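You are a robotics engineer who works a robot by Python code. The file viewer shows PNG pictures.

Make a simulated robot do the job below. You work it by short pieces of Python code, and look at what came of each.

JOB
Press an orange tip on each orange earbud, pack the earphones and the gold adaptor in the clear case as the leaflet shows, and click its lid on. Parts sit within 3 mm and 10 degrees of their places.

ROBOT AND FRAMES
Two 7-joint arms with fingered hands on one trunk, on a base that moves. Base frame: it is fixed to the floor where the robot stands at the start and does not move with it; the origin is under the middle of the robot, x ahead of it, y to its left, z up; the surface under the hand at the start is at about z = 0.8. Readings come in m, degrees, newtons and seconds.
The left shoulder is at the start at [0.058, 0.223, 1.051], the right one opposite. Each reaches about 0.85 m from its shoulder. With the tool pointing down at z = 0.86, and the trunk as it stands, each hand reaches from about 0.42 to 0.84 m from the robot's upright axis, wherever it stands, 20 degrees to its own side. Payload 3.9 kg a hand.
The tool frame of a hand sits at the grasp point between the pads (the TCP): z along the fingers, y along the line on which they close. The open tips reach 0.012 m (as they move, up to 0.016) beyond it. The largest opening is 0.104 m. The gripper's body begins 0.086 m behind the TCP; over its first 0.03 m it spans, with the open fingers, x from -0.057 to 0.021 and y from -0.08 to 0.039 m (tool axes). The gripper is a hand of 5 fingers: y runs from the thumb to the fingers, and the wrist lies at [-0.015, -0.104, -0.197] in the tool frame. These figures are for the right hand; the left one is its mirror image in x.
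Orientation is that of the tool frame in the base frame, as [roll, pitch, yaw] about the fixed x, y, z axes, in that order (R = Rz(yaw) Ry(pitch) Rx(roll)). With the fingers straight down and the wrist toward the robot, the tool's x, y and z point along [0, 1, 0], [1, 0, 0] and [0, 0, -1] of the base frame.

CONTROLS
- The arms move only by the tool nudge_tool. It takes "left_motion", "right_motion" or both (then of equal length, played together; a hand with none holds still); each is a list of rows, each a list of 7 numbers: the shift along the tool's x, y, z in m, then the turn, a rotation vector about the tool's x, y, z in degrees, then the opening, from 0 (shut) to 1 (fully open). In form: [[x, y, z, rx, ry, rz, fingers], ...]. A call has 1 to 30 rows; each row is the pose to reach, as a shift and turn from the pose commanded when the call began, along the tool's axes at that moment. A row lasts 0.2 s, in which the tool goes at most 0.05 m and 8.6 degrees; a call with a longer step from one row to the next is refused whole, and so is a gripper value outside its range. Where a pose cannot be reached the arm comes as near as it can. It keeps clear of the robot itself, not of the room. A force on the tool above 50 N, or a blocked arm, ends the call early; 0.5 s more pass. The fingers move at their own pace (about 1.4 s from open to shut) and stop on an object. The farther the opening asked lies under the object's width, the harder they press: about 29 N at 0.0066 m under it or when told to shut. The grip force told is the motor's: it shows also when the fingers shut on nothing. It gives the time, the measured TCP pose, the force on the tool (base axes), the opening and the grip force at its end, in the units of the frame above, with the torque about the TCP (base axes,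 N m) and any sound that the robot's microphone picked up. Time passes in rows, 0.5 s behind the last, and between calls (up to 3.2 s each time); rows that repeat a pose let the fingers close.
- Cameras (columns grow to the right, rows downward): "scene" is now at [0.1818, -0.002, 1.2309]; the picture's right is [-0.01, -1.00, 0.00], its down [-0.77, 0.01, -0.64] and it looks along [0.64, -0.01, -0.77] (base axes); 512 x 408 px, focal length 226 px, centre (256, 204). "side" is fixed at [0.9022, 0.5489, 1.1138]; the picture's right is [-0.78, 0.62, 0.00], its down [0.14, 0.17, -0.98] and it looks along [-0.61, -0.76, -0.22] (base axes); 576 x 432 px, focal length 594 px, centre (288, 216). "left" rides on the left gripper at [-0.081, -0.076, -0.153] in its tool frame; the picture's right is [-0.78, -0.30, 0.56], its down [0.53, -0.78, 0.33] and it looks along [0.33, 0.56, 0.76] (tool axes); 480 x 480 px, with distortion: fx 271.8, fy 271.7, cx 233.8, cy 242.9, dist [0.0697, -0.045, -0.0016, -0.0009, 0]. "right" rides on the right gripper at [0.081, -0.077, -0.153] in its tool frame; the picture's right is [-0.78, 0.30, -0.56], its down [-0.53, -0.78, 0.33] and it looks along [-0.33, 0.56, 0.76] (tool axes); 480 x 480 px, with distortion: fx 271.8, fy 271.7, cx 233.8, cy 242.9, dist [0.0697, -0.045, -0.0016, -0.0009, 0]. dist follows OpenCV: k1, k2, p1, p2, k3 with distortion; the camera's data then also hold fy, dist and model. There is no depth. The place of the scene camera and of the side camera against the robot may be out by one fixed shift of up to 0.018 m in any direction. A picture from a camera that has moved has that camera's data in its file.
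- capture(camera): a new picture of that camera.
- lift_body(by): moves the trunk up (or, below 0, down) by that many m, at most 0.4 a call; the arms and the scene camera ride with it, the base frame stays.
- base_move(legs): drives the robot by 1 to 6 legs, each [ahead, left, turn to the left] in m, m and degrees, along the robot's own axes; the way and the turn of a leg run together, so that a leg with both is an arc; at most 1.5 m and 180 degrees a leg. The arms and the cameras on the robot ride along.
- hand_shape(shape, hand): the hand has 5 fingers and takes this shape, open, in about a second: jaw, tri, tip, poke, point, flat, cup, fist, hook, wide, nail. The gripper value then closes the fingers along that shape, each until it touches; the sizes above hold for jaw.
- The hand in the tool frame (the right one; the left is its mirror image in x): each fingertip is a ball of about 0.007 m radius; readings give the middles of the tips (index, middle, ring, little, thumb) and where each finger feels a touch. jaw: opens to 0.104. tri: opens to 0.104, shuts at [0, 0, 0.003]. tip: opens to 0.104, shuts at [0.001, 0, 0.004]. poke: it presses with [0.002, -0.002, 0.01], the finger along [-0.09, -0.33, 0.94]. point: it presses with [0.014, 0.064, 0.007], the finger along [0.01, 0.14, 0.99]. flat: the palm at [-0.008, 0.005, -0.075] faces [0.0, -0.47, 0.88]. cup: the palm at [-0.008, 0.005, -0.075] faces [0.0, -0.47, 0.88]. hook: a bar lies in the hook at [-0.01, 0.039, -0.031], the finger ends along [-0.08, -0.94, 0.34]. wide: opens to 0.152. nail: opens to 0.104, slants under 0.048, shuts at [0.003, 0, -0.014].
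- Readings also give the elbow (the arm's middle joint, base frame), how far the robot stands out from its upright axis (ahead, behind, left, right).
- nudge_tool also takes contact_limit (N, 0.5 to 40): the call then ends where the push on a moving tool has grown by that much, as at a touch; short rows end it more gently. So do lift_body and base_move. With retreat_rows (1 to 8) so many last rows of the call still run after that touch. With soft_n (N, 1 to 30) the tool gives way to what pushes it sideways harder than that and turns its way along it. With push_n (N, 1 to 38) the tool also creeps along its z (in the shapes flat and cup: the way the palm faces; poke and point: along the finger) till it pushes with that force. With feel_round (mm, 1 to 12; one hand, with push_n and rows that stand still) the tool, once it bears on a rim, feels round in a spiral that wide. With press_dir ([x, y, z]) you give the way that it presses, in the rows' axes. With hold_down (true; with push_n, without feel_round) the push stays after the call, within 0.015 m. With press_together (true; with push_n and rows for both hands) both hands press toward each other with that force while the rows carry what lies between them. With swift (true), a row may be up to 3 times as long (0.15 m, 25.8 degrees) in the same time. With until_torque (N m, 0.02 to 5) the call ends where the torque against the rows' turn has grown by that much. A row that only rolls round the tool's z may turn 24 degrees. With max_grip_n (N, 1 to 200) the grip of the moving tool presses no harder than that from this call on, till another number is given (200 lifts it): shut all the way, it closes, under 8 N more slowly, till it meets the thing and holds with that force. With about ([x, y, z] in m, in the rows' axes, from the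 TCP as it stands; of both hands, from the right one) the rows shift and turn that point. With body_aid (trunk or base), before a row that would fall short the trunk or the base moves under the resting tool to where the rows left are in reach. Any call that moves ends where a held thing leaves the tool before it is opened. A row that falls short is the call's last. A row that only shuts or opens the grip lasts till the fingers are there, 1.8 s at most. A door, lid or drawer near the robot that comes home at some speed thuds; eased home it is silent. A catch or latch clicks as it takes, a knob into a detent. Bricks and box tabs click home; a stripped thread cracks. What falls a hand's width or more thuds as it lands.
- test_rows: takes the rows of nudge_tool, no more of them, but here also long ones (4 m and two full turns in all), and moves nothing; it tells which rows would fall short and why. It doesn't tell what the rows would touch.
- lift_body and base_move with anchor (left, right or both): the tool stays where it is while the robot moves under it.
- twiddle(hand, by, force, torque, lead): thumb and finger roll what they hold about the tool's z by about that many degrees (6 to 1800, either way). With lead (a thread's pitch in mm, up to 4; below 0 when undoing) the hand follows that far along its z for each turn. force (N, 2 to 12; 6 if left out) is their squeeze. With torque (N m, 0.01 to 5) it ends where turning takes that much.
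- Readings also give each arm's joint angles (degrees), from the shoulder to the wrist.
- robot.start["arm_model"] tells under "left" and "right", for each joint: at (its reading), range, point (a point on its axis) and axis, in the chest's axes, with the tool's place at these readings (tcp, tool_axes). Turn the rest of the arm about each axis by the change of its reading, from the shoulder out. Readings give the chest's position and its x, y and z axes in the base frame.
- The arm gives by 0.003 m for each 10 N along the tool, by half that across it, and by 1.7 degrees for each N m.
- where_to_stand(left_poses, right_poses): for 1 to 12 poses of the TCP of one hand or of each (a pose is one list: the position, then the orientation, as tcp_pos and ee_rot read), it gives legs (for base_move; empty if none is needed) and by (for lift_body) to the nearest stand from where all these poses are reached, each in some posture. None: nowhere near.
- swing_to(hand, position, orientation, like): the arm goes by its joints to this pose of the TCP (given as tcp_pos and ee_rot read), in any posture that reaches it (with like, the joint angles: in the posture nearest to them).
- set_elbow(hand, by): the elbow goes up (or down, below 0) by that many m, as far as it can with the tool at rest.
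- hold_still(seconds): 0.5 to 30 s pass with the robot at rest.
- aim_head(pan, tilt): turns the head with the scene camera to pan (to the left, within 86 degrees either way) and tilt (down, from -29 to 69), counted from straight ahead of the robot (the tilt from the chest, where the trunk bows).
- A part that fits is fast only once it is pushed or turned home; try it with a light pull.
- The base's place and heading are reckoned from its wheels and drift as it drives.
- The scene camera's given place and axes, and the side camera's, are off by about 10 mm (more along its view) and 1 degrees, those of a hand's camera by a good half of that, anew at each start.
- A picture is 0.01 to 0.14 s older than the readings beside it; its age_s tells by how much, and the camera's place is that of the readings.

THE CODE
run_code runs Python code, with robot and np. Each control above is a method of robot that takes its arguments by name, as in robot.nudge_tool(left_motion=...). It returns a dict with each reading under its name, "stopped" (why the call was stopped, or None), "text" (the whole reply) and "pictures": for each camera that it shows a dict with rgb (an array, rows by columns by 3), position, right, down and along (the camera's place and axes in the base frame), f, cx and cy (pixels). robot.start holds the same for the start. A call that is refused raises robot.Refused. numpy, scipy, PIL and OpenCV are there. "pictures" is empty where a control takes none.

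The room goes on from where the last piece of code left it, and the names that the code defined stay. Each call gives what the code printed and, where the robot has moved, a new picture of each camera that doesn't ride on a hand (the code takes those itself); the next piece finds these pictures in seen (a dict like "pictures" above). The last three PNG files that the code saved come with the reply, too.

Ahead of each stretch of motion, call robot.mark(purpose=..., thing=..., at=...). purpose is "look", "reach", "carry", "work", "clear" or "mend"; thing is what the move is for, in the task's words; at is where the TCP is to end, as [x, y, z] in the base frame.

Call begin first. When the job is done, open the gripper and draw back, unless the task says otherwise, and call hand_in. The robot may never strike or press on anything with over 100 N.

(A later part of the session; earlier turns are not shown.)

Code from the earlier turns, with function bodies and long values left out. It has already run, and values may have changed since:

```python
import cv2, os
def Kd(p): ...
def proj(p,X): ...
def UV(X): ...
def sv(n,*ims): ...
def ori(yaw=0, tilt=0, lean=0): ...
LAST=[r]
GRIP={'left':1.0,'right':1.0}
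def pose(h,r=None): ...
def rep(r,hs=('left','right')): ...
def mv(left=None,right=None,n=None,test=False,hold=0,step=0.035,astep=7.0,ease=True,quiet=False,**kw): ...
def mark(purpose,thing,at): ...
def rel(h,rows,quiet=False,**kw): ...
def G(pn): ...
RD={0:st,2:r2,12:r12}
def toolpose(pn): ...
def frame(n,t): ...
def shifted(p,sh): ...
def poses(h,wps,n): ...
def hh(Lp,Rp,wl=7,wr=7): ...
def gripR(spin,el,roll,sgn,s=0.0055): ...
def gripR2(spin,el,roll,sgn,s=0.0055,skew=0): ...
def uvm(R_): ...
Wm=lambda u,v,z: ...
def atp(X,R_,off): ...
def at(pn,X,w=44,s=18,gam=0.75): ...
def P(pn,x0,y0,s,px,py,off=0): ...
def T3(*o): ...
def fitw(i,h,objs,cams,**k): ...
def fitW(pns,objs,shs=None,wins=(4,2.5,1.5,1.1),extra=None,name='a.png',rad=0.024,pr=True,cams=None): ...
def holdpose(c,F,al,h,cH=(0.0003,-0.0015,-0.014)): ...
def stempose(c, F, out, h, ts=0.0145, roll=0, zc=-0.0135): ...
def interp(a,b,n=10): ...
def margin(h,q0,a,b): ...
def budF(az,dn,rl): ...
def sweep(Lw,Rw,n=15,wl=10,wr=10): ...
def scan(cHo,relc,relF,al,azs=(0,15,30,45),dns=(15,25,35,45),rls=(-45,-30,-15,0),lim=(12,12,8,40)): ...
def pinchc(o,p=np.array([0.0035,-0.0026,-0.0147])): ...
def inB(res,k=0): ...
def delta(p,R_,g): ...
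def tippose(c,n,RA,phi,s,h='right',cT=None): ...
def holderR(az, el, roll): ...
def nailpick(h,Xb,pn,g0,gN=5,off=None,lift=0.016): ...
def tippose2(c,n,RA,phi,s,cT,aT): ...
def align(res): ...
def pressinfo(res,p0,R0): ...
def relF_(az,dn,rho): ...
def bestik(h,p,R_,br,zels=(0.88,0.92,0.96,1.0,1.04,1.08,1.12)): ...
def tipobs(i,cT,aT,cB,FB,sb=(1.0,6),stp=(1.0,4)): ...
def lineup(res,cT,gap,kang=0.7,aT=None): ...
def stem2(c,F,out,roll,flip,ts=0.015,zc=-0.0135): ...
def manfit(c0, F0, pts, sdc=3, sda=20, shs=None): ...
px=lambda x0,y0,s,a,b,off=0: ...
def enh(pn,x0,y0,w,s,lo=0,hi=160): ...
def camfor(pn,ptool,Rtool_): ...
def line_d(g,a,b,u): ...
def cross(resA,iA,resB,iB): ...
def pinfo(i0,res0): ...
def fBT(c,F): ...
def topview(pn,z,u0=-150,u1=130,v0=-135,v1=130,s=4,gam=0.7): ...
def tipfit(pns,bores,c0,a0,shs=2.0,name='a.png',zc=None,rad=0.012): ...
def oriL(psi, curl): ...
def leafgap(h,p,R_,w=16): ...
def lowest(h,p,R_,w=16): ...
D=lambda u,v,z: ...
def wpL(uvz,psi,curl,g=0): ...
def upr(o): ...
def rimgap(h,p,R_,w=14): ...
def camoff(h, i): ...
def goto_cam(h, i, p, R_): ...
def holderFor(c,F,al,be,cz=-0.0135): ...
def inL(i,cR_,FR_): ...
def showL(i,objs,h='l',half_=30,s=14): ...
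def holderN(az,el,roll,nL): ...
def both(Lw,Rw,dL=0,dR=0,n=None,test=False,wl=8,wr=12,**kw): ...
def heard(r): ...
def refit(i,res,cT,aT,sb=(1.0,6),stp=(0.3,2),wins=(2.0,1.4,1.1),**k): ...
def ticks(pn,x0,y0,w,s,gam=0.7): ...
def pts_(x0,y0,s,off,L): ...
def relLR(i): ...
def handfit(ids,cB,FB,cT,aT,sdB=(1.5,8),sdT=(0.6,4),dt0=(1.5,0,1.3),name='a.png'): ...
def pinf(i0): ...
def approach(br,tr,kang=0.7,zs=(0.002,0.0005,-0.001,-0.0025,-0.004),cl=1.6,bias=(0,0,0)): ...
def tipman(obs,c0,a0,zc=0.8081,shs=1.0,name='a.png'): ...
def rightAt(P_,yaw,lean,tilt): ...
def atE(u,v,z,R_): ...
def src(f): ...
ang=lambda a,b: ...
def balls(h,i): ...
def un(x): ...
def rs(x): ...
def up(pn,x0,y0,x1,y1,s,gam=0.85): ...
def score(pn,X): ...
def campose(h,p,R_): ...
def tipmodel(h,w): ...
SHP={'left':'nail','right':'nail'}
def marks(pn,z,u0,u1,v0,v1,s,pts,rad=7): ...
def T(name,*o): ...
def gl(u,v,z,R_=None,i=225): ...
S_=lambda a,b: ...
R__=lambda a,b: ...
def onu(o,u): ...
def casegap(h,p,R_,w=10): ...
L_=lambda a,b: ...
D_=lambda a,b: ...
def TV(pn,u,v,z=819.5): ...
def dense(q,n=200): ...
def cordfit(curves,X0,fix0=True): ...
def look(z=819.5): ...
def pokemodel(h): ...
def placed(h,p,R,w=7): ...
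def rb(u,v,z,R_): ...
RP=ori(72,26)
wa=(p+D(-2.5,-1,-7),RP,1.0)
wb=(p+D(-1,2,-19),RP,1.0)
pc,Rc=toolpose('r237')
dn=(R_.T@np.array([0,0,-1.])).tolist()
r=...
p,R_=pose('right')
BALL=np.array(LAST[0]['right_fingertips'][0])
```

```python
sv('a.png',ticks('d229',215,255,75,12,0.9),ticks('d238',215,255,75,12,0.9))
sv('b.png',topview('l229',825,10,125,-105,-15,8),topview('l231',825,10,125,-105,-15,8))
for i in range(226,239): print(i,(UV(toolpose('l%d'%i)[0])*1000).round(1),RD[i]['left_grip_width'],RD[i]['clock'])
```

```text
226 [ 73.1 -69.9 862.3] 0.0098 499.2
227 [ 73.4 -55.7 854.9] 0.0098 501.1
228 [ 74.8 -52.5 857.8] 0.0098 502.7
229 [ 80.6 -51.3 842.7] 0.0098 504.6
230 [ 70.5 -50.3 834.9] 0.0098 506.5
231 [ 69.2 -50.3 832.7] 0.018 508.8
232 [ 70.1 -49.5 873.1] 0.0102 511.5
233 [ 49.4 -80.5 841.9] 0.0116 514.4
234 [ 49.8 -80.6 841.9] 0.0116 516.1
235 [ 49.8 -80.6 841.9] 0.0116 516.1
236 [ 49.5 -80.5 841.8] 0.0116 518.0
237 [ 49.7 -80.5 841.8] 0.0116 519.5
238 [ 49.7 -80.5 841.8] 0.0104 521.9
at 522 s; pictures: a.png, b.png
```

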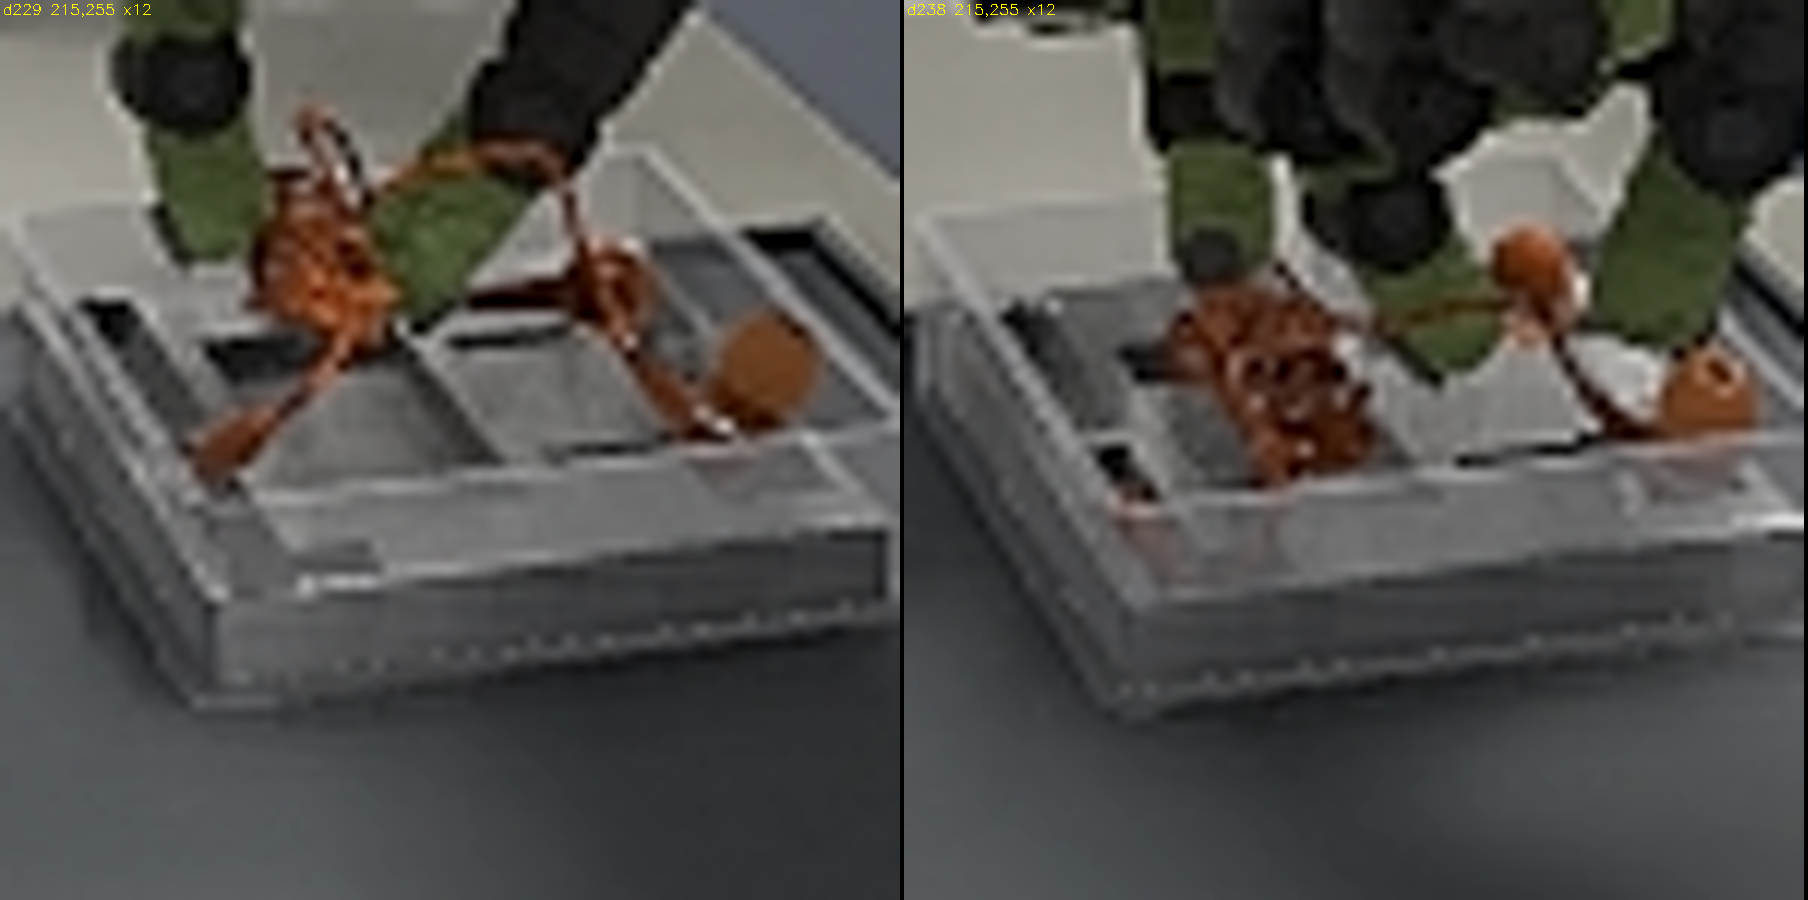

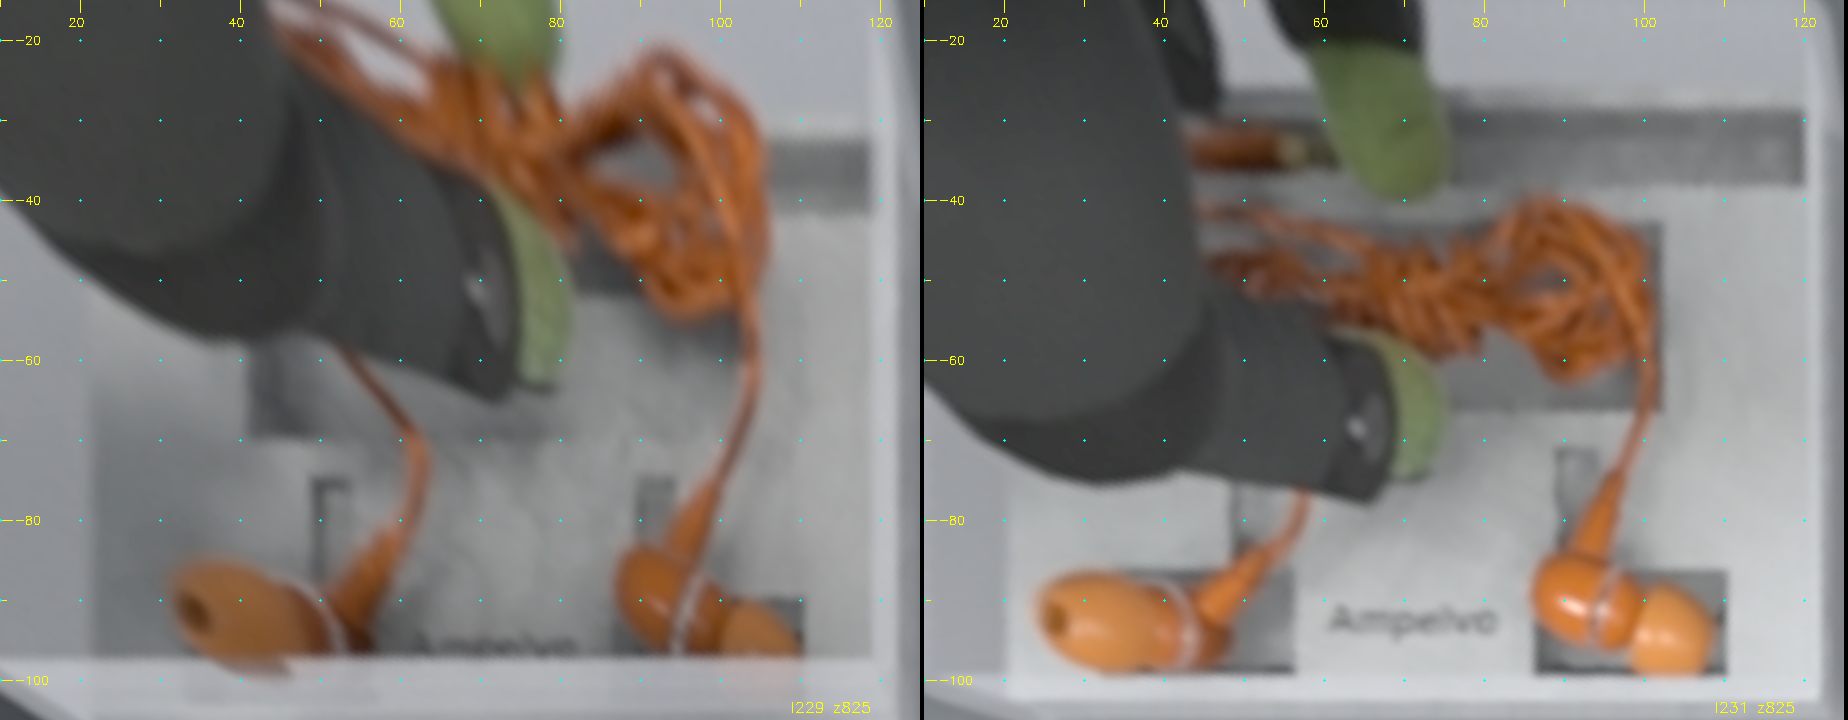

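```python
sv('a.png',ticks('d232',215,255,75,12,0.9),ticks('d238',215,255,75,12,0.9))
sv('b.png',topview('l232',825,10,125,-105,-15,8),topview('l238',825,10,125,-105,-15,8))
for k in ('l232','l238','r238','r232'): print(k,(UV(G(k)['position'])*1000).round())
```

```text
l232 [ 147. -138. 1030.]
l238 [ 131. -166.  999.]
r238 [ 196. -152.  957.]
r232 [ 239.  -61. 1026.]
at 522 s; pictures: a.png, b.png
```

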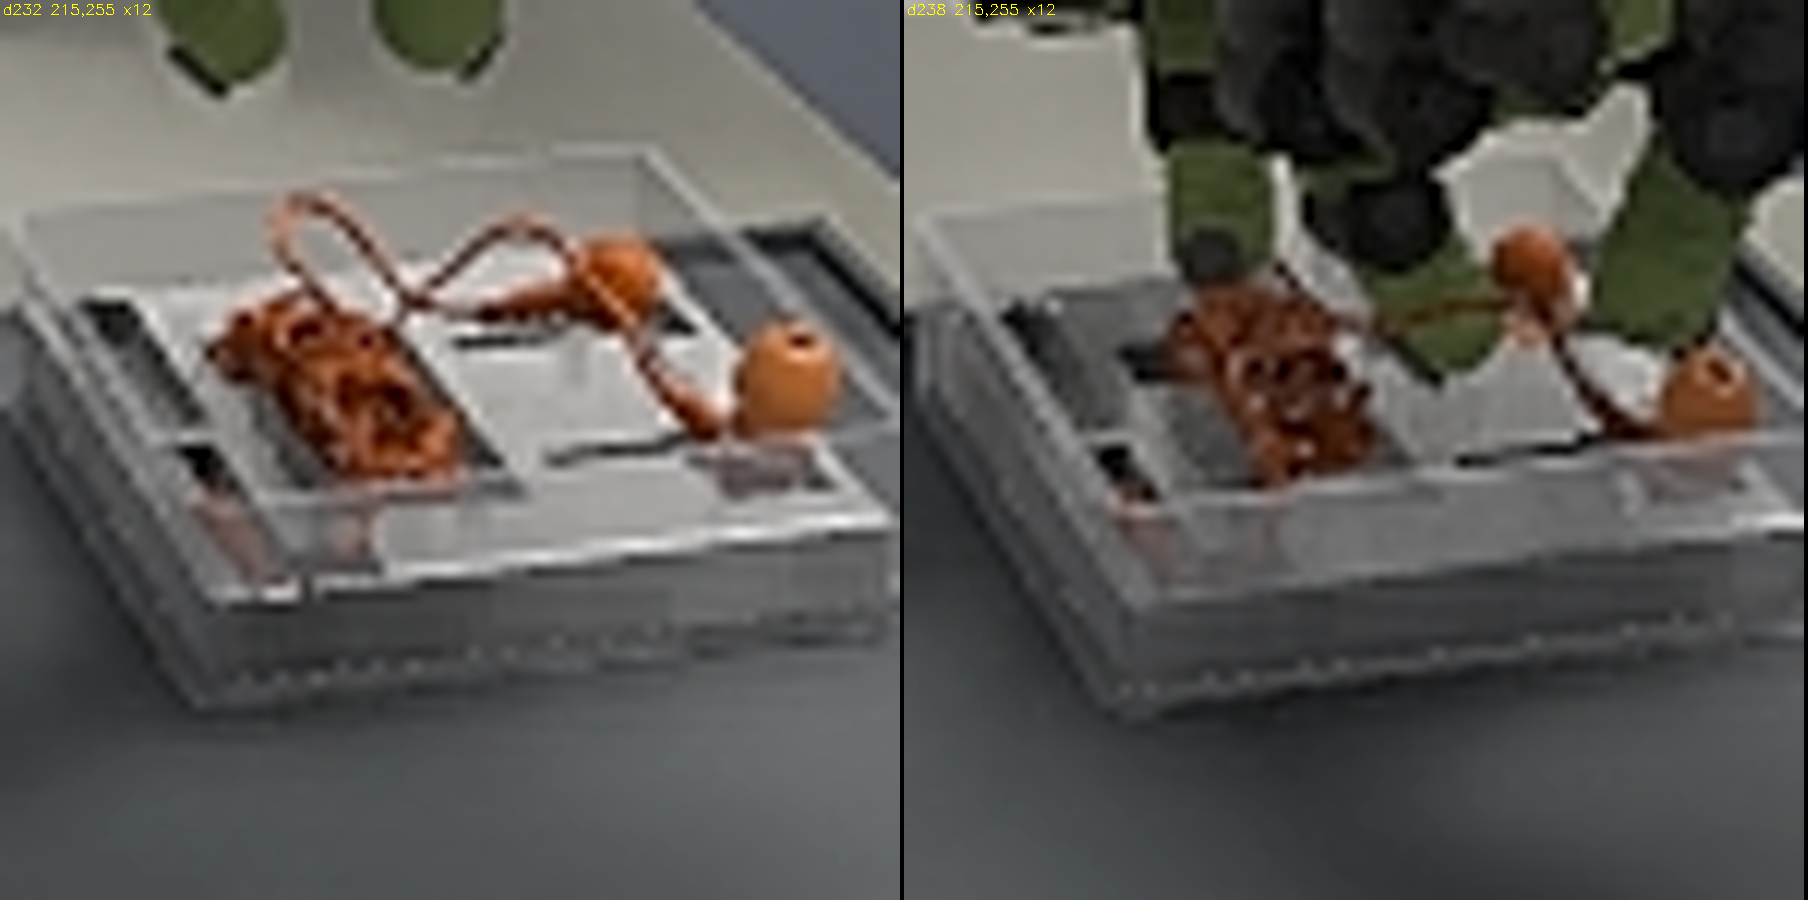

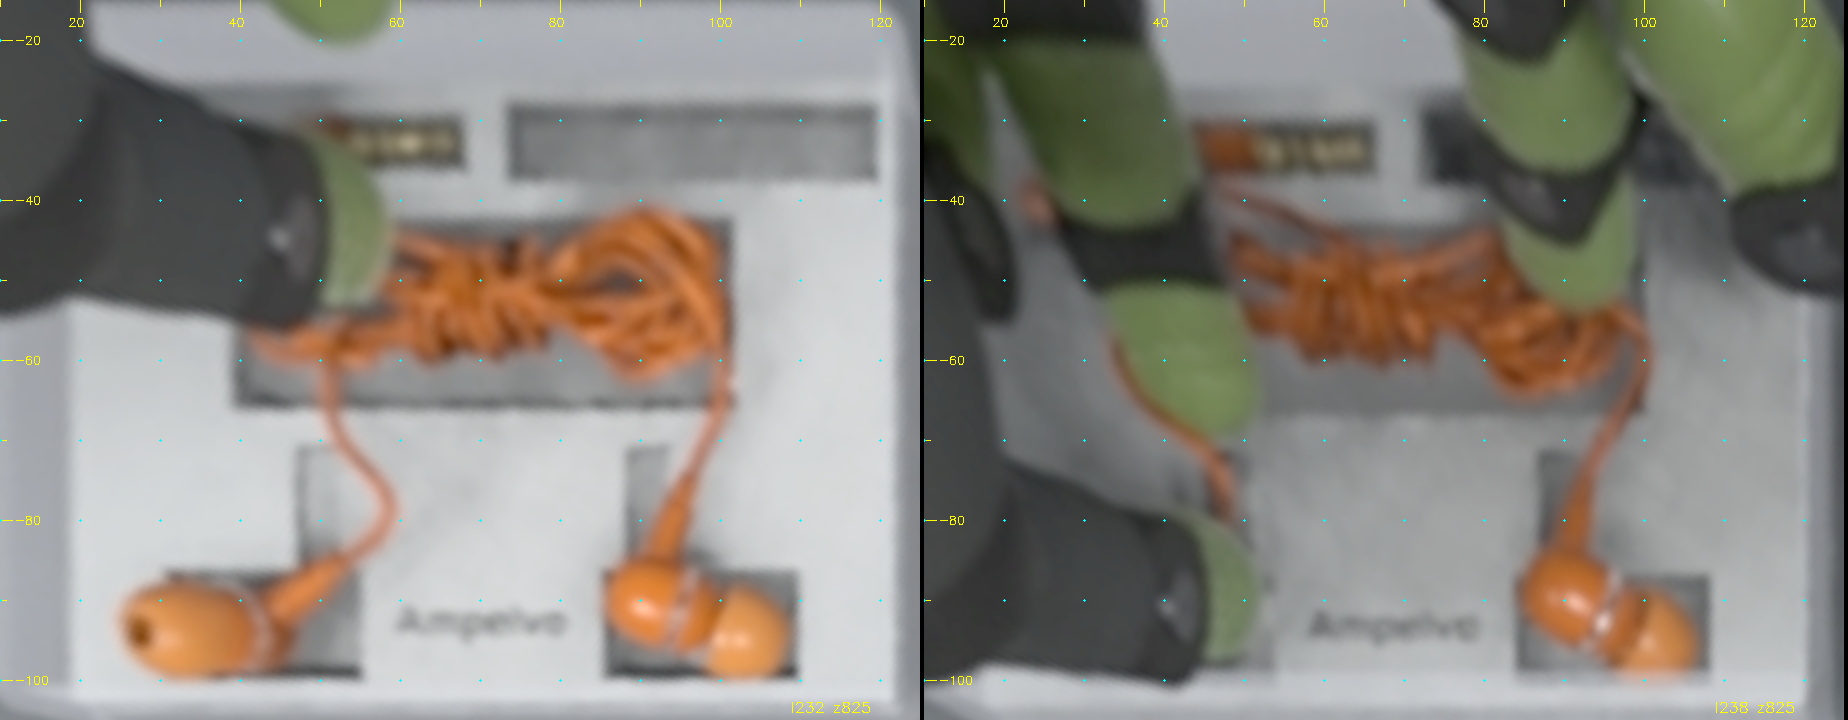

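```python
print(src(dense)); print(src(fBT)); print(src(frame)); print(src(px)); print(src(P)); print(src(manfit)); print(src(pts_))
sv('a.png',ticks('d238',245,268,45,20,0.8),at('r235',Wm(38,-85,825),60,15))
sv('b.png',topview('r238',830,10,70,-105,-45,14),topview('l238',830,10,70,-105,-45,14))
```

```text
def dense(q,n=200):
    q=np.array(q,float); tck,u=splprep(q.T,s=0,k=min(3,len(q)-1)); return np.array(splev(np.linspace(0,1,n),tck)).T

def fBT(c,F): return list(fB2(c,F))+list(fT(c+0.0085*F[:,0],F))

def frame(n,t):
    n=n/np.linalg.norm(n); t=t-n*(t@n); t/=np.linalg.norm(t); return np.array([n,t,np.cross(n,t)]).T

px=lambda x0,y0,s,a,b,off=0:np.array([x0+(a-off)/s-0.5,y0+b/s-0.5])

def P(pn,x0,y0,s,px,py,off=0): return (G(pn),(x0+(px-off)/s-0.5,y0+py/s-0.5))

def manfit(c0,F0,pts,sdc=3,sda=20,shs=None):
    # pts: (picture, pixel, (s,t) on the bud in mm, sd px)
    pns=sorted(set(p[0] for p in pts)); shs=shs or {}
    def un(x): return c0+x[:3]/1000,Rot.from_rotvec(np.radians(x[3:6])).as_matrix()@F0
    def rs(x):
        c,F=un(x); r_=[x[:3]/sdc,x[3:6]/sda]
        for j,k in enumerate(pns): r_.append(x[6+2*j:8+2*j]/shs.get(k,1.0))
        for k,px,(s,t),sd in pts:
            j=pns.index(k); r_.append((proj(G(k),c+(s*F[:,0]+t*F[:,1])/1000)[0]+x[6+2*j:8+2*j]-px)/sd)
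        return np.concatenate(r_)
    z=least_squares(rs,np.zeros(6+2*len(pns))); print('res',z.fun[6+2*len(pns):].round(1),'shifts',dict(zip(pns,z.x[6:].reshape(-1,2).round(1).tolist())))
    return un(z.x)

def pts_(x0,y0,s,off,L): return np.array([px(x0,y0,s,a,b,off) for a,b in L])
at 522 s; pictures: a.png, b.png
```

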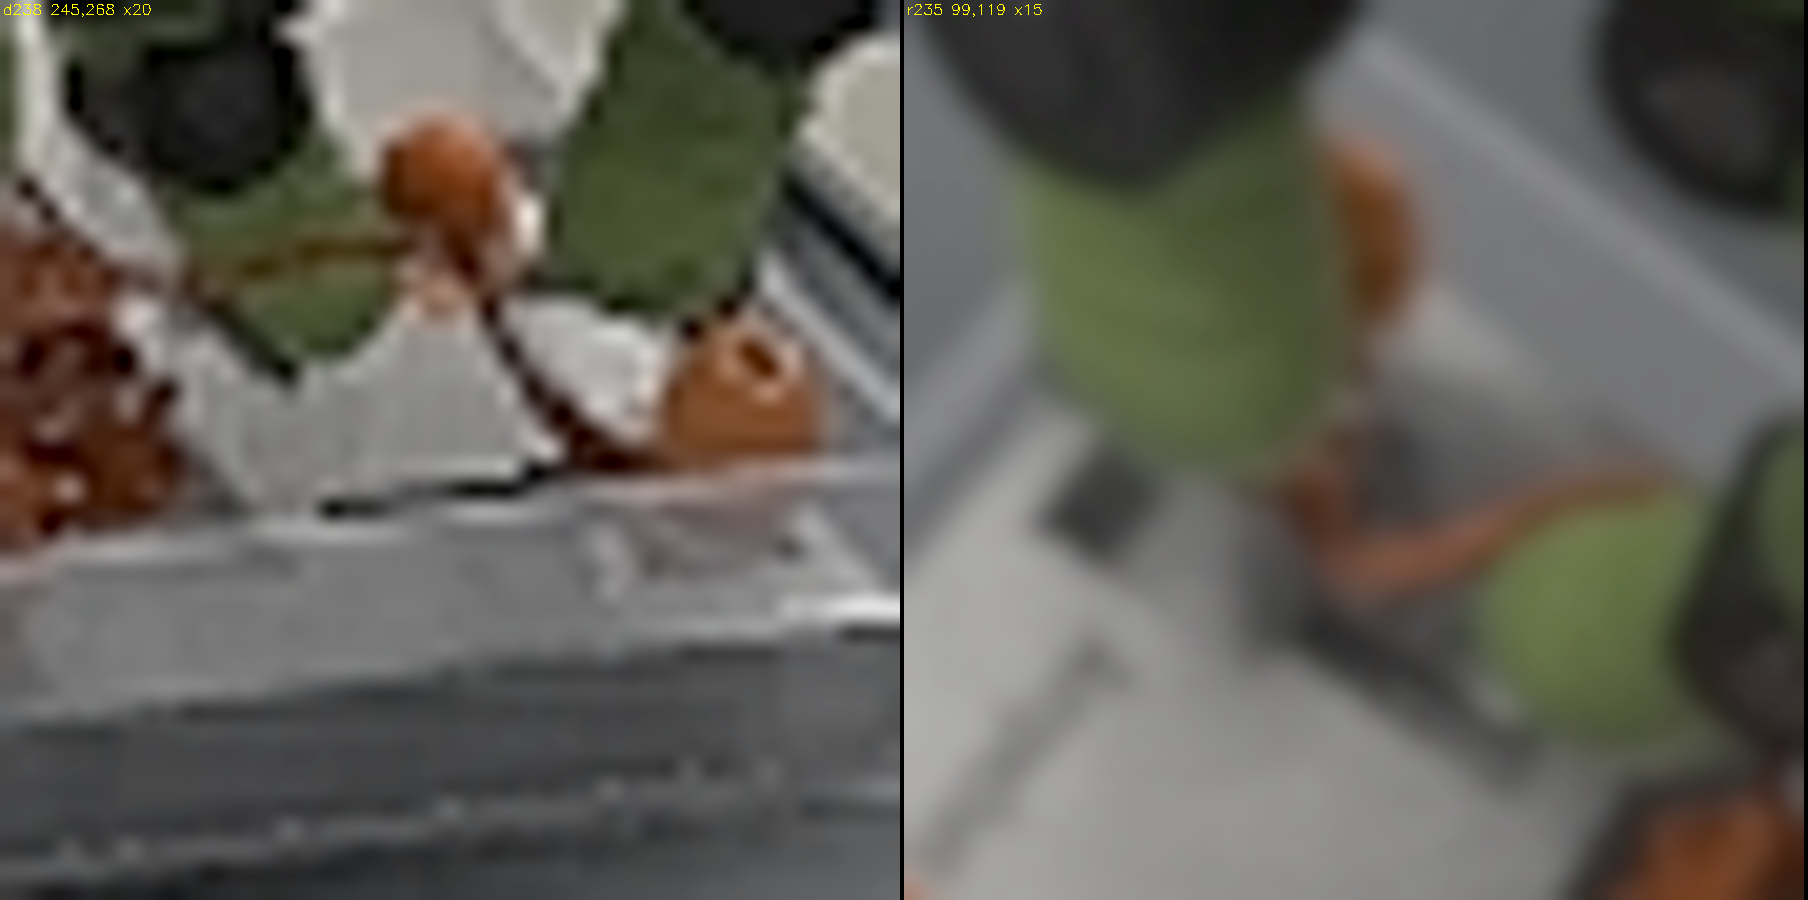

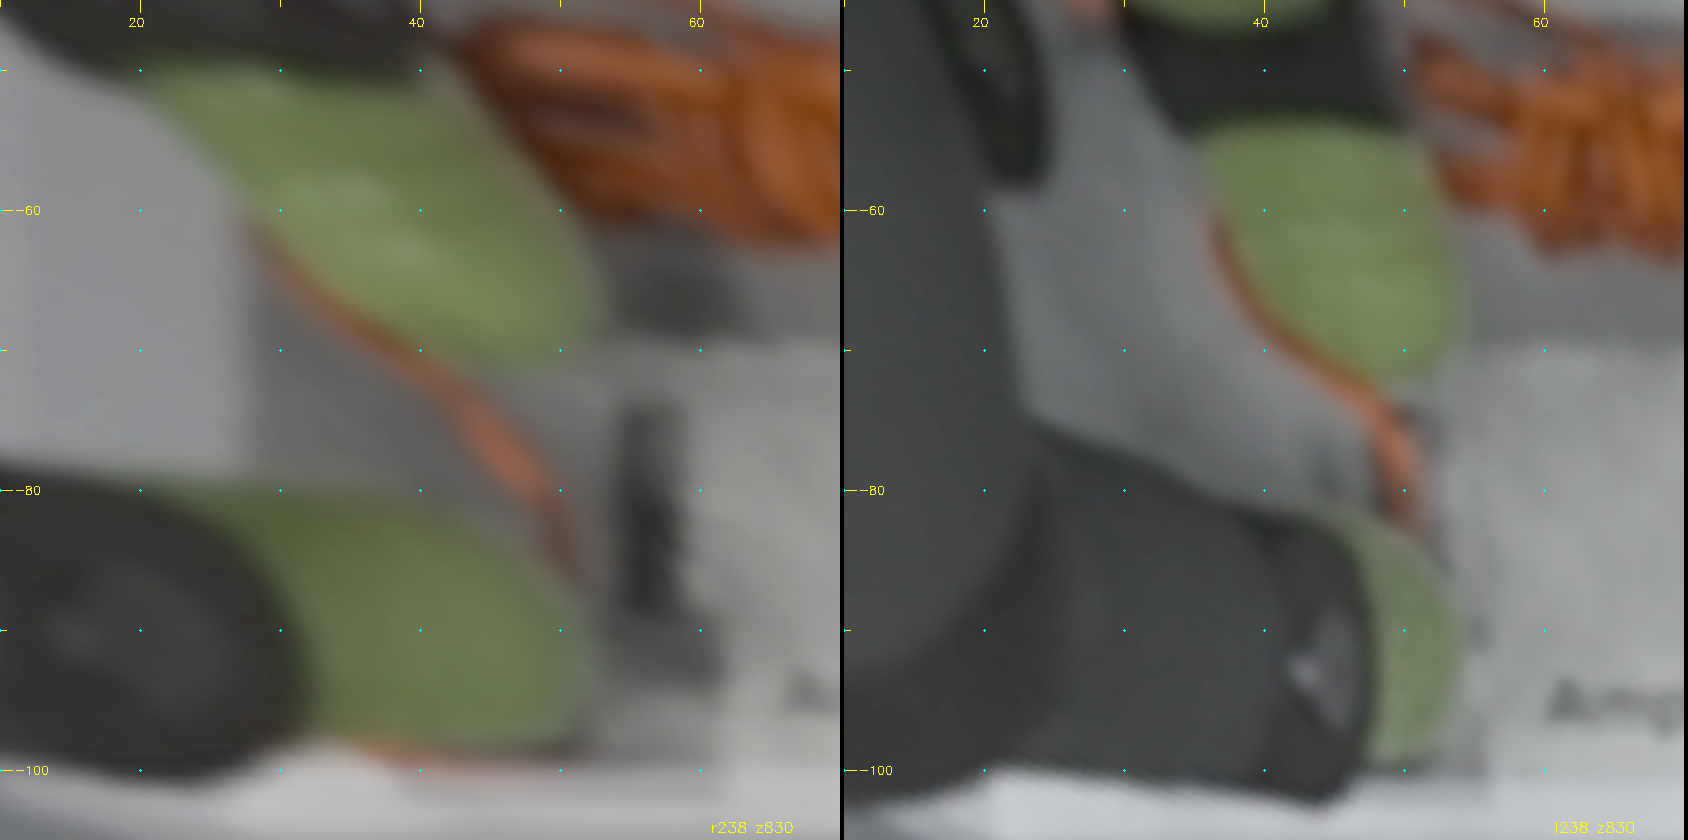

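```python
c0=Wm(36,-92,818); F0=frame(D(-0.4,-0.2,0.9),D(0.7,0.6,0.4))
pts=[('d238',px(245,268,20,762,360),(17.3,0),0.4),('d238',px(245,268,20,742,412),(11.5,0),0.5),('d238',px(245,268,20,552,412),(0,18.5),0.8),('d238',px(245,268,20,705,515),(0,0),0.8),
     ('r235',px(99,119,15,1335,235,904),(12,0),1.0),('r235',px(99,119,15,1350,590,904),(0,18.5),1.0),('l238',TV('l238',49.3,-77,830)[1],(0,18.5),1.5)]
cL,FL=manfit(c0,F0,pts,shs={'d238':1.0,'r235':1.2,'l238':0.6})
print((UV(cL)*1000).round(1),uvm(FL)); 
for s_,t_ in ((17.3,0),(12,0),(-5.3,0),(0,18.5)): print(s_,t_,(UV(cL+(s_*FL[:,0]+t_*FL[:,1])/1000)*1000).round(1))
cl=[TV('l238',u,v,830)[1] for u,v in [(49.5,-79),(48.5,-75),(45,-72),(41,-69),(38,-65.5),(36.3,-61)]]
cr=[TV('r238',u,v,830)[1] for u,v in [(49,-82),(46,-77),(42,-72.8),(37,-69.3),(32,-66),(28,-62)]]
cd=pts_(245,268,20,0,[(555,415),(505,345),(470,280),(420,250),(340,250),(240,275)])
X0=np.array([Wm(*x) for x in [(46,-80,825),(47,-78,829),(46,-75,833),(44,-72,836),(42,-69,837),(41,-65,837)]])
XC=cordfit([(G('l238'),cl),(G('r238'),cr),(G('d238'),cd)],X0)
```

```text
res [-0.3 -0.5  0.3  0.3 -2.6 -1.2  0.7  1.  -0.3  0.7  0.9 -0.7  1.2  2.8] shifts {'d238': [2.6, 0.9], 'l238': [-0.3, -0.7], 'r235': [-0.9, -0.0]}
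[ 35.6 -91.4 820.7] [[-0.45 -0.05  0.89]
 [ 0.7   0.6   0.38]
 [-0.56  0.8  -0.23]]
17.3 0 [ 27.9 -92.3 836.2]
12 0 [ 30.3 -92.  831.5]
-5.3 0 [ 38.  -91.2 816. ]
0 18.5 [ 48.6 -80.3 827.8]
cost 17.7 len 21.519245359808085
[[ 48.7 -80.  830.5]
 [ 51.4 -80.9 833.7]
 [ 51.  -77.8 836.6]
 [ 47.9 -75.3 838.2]
 [ 44.6 -72.8 839.5]
 [ 42.2 -69.3 840.3]]
at 522 s; pictures: none, as the robot has not moved
```

```python
pc,Rc=toolpose('l238'); ft=np.array(RD[238]['left_fingertips'])
for j in (0,4):
    X=pc+Rc@ft[j]; q=proj(G('d238'),X)[0]; print(j,(UV(X)*1000).round(1),((q-[245,268]+0.5)*20).round())
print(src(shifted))
im=ticks('d238',245,268,45,20,0.8).copy()
for j in (0,4):
    X=pc+Rc@ft[j]; q=proj(G('d238'),X)[0]; d=(X-G('d238')['position'])@np.array(G('d238')['along']); cv2.circle(im,tuple(((q-[245,268]+0.5)*20).astype(int).tolist()),int(0.0072*594/d*20),(0,255,255),1)
for L in ([(43.1,-67.7),(43.1,-83.5),(26.7,-83.5),(26.7,-97.3),(51.7,-97.3),(51.7,-83.5),(48.8,-83.5),(48.8,-67.7),(43.1,-67.7)],):
    q=((proj(G('d238'),np.array([Wm(u,v,819.5) for u,v in L]))-[245,268]+0.5)*20).astype(np.int32); cv2.polylines(im,[q],False,(0,255,0),1)
sv('a.png',im)
```

```text
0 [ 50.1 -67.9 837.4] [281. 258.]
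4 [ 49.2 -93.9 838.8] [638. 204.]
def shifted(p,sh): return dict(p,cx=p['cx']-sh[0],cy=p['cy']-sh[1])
at 522 s; pictures: a.png
```

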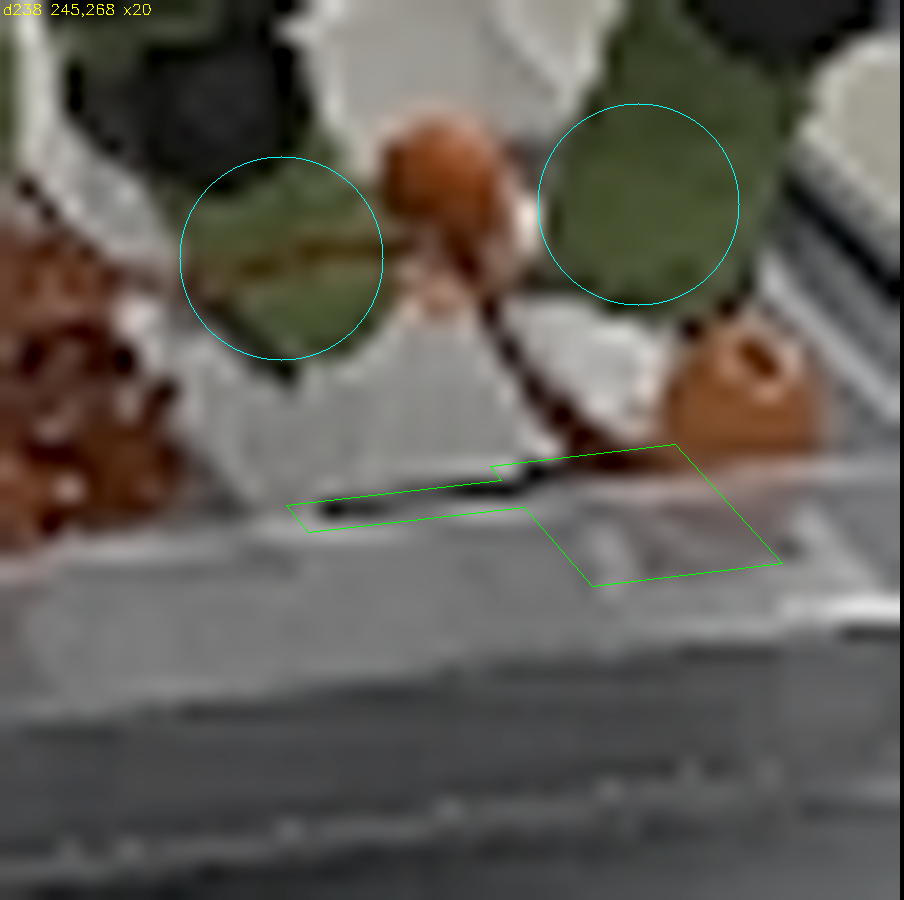

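```python
p,R_=pose('left')
w1=(p+D(2,0,8),ori(0),0.1); w2=(p+D(-8,-8,26),ori(0),0.1)
print([hh(q,pose('right'),12,7)[0] for q in poses('left',[w1,w2],5)])
mark('reach','left earbud',w2[0])
r=mv(left=[w1,w2]); heard(r)
r=robot.hand_shape(shape='poke',hand='left'); LAST[0]=r; SHP['left']='poke'; GRIP['left']=1.0; rep(r); heard(r); print(r.get('right_still pressing with'))
look(825)
```

```text
[(np.float64(18.5), 'Lindex-Rcurl'), (np.float64(21.2), 'Lindex-Rcurl'), (np.float64(25.7), 'Lindex-Rcurl'), (np.float64(30.5), 'Lindex-Rcurl'), (np.float64(34.3), 'Lindex-Rcurl')]
stopped: None | clock 523.0 | {'right_still pressing with': 2, "left joints allow a turn about the tool's z of": [230.0, -110.0], 'stops so far': 1}
left uvz [ 40.567 -88.686 867.8  ] rot [-179.5, 0.1, 69.5] F [0.0, -0.2, -0.4] T [-0.01, 0.03, 0.01] w 0.01 gf 0.1 idx [-0.0005, 0.0126, 0.0044] th [0.0005, -0.0134, 0.003] q [95.4, 10.4, -83.9, 116.1, 52.4, -92.1, 82.0]
stopped: None | clock 524.7 | {'right_still pressing with': 2, 'right_touch': [[0.0039, 0.0025, 0.0107], None, None, None, None], 'stops so far': 1}
left uvz [ 40.683 -88.428 867.5  ] rot [-179.5, 0.1, 69.1] F [-0.2, 0.7, -0.1] T [-0.03, 0.0, 0.03] w 0.0002 gf 0.2 idx [-0.0016, 0.0059, 0.0049] th [-0.01, 0.0013, -0.0387] q [95.4, 10.4, -83.9, 116.0, 52.4, -92.0, 81.8]
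right uvz [ 92.882 -50.317 836.1  ] rot [155.5, -7.8, 142.8] F [1.8, -1.1, 3.1] T [0.01, -0.01, 0.01] w 0.0 gf 0.0 idx [0.0021, 0.0017, 0.0032] th [0.0054, -0.0029, -0.0411] q [69.7, 74.8, -74.2, 127.4, 87.1, -22.8, -3.7]
2
snap 239
cam TCP [ 40.749 -89.452 867.53 ]
at 525 s; pictures: scene, side, a.png, b.png
```

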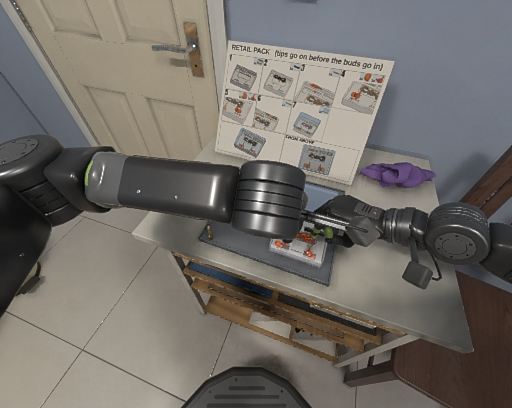

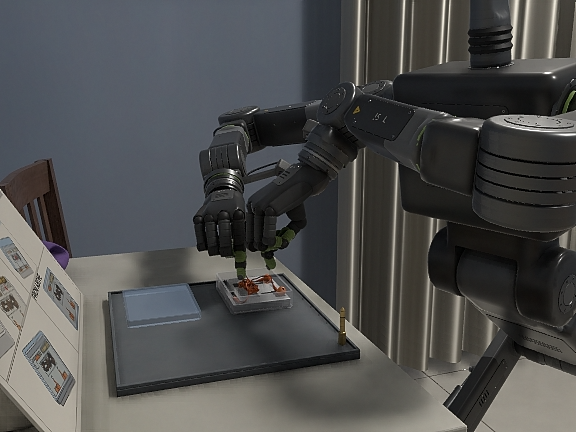

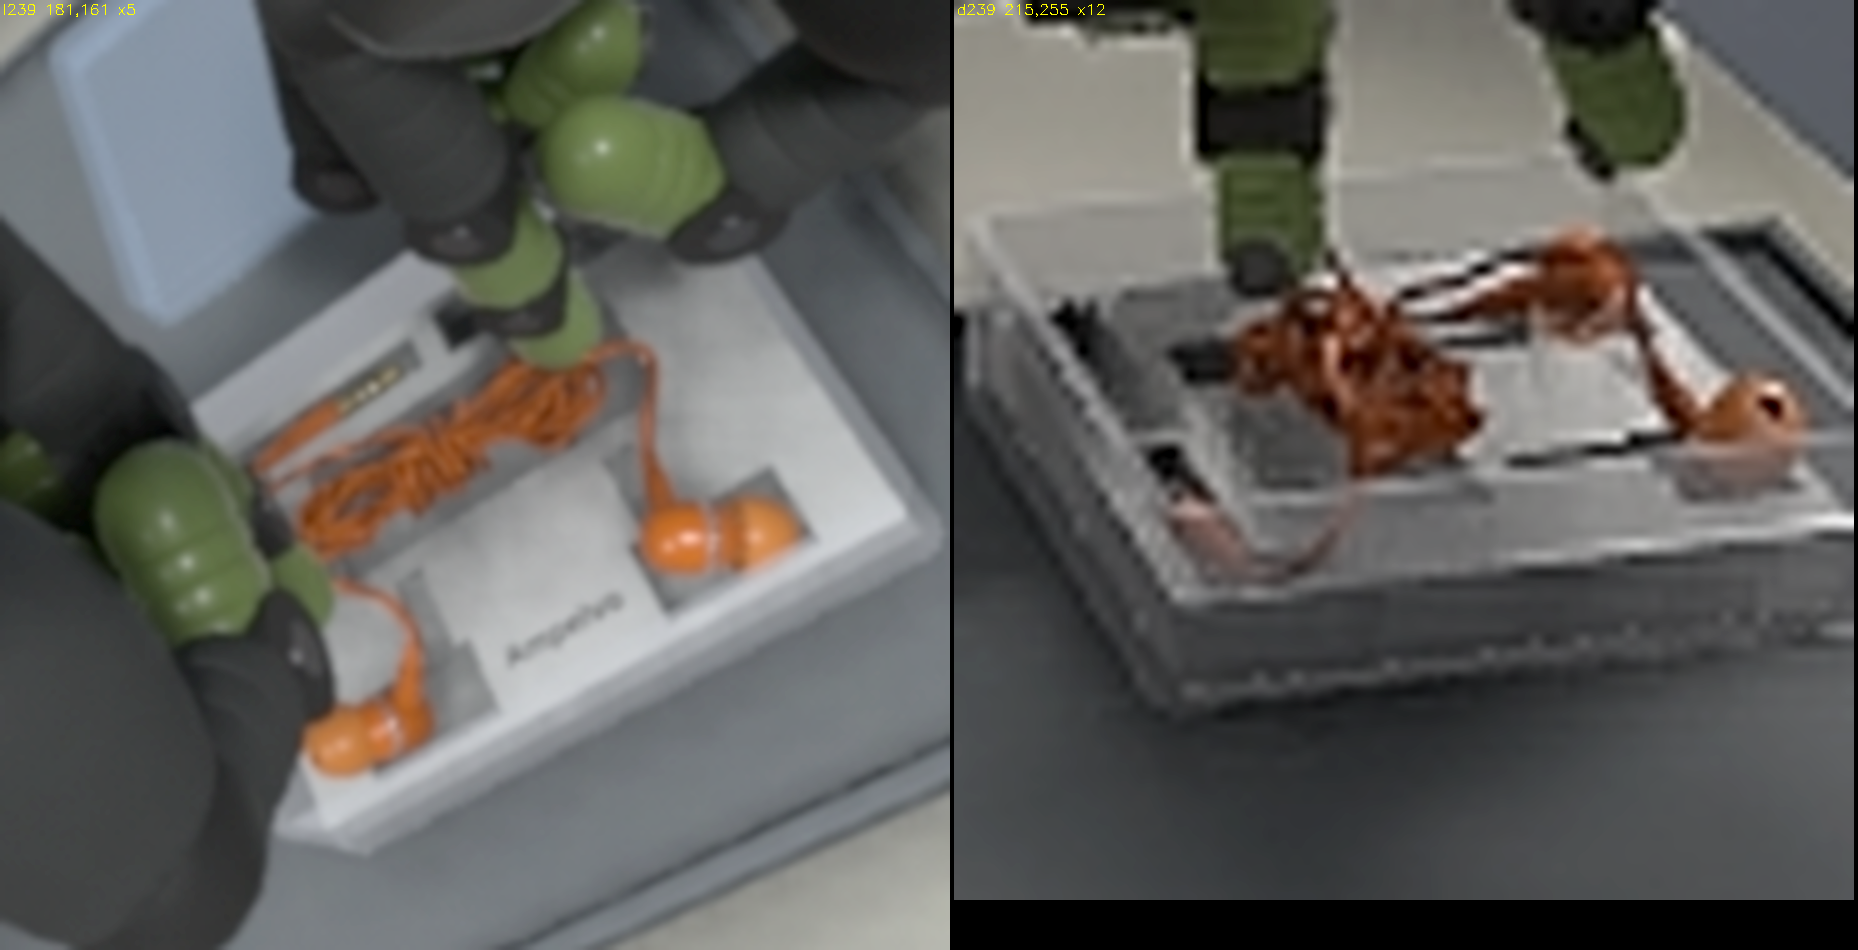

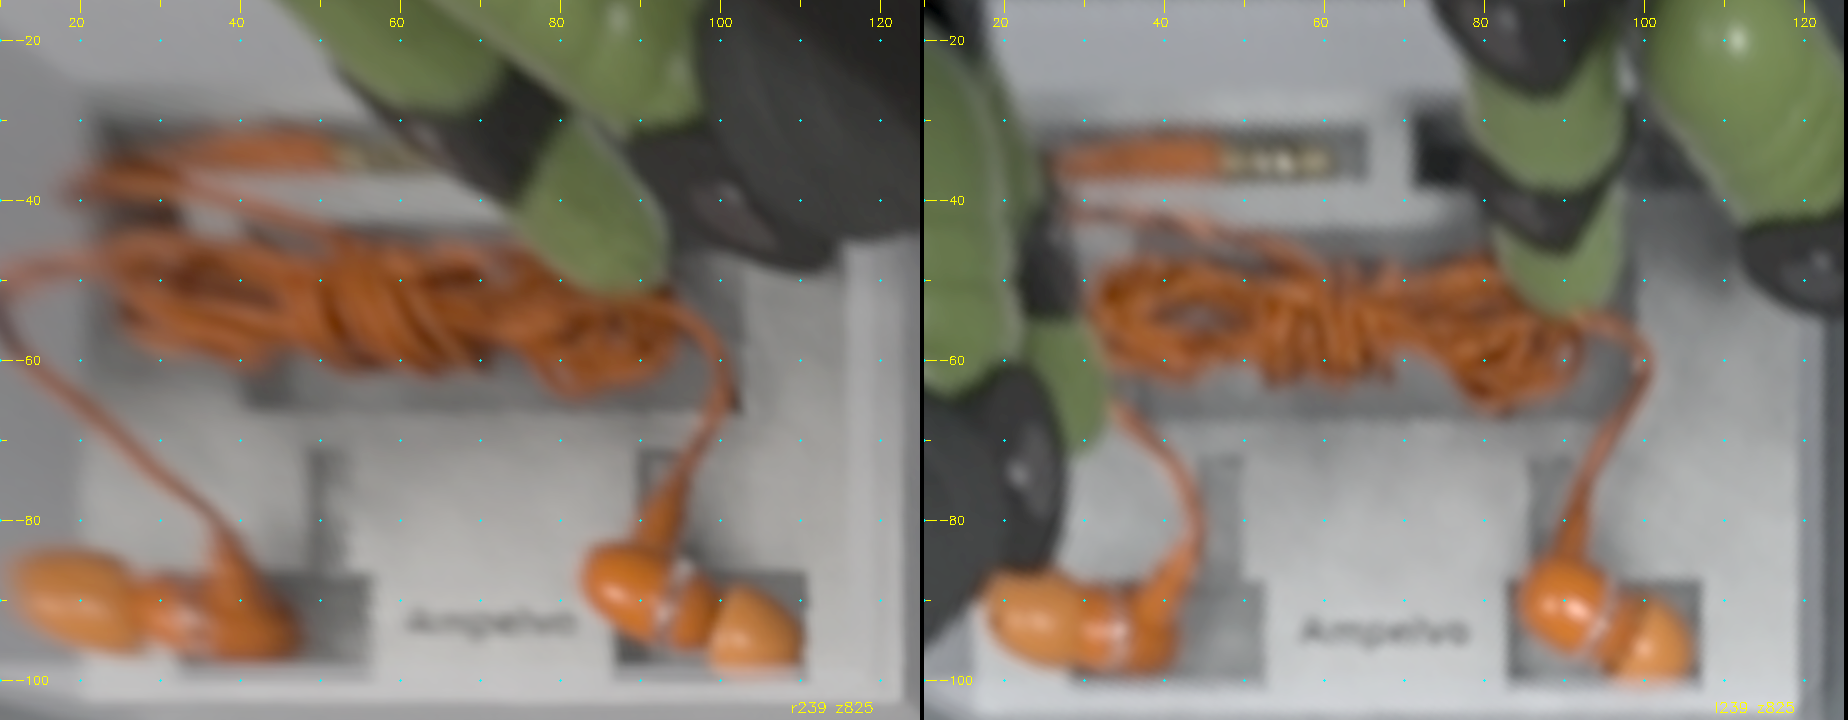

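```python
sv('a.png',topview('r239',819.5,10,125,-105,-15,8),topview('l239',819.5,10,125,-105,-15,8))
sv('b.png',topview('r239',831,10,125,-105,-15,8),topview('l239',831,10,125,-105,-15,8))
o=fitW(['l239','r239','d239'],[(fBT,Wm(37,-91,820),frame(D(-0.85,0,0.5),D(0.35,0.6,0.7)),3,20)],name='c.png')
cL,FL=o[0]
```

```text
fit [ 34.  -90.  819.5] [[-0.77, -0.13, 0.63], [0.54, 0.4, 0.74]]
  shifts [-0.7 -0.9 -0.6  0.2  0.6  1. ]
at 525 s; pictures: a.png, b.png, c.png
```

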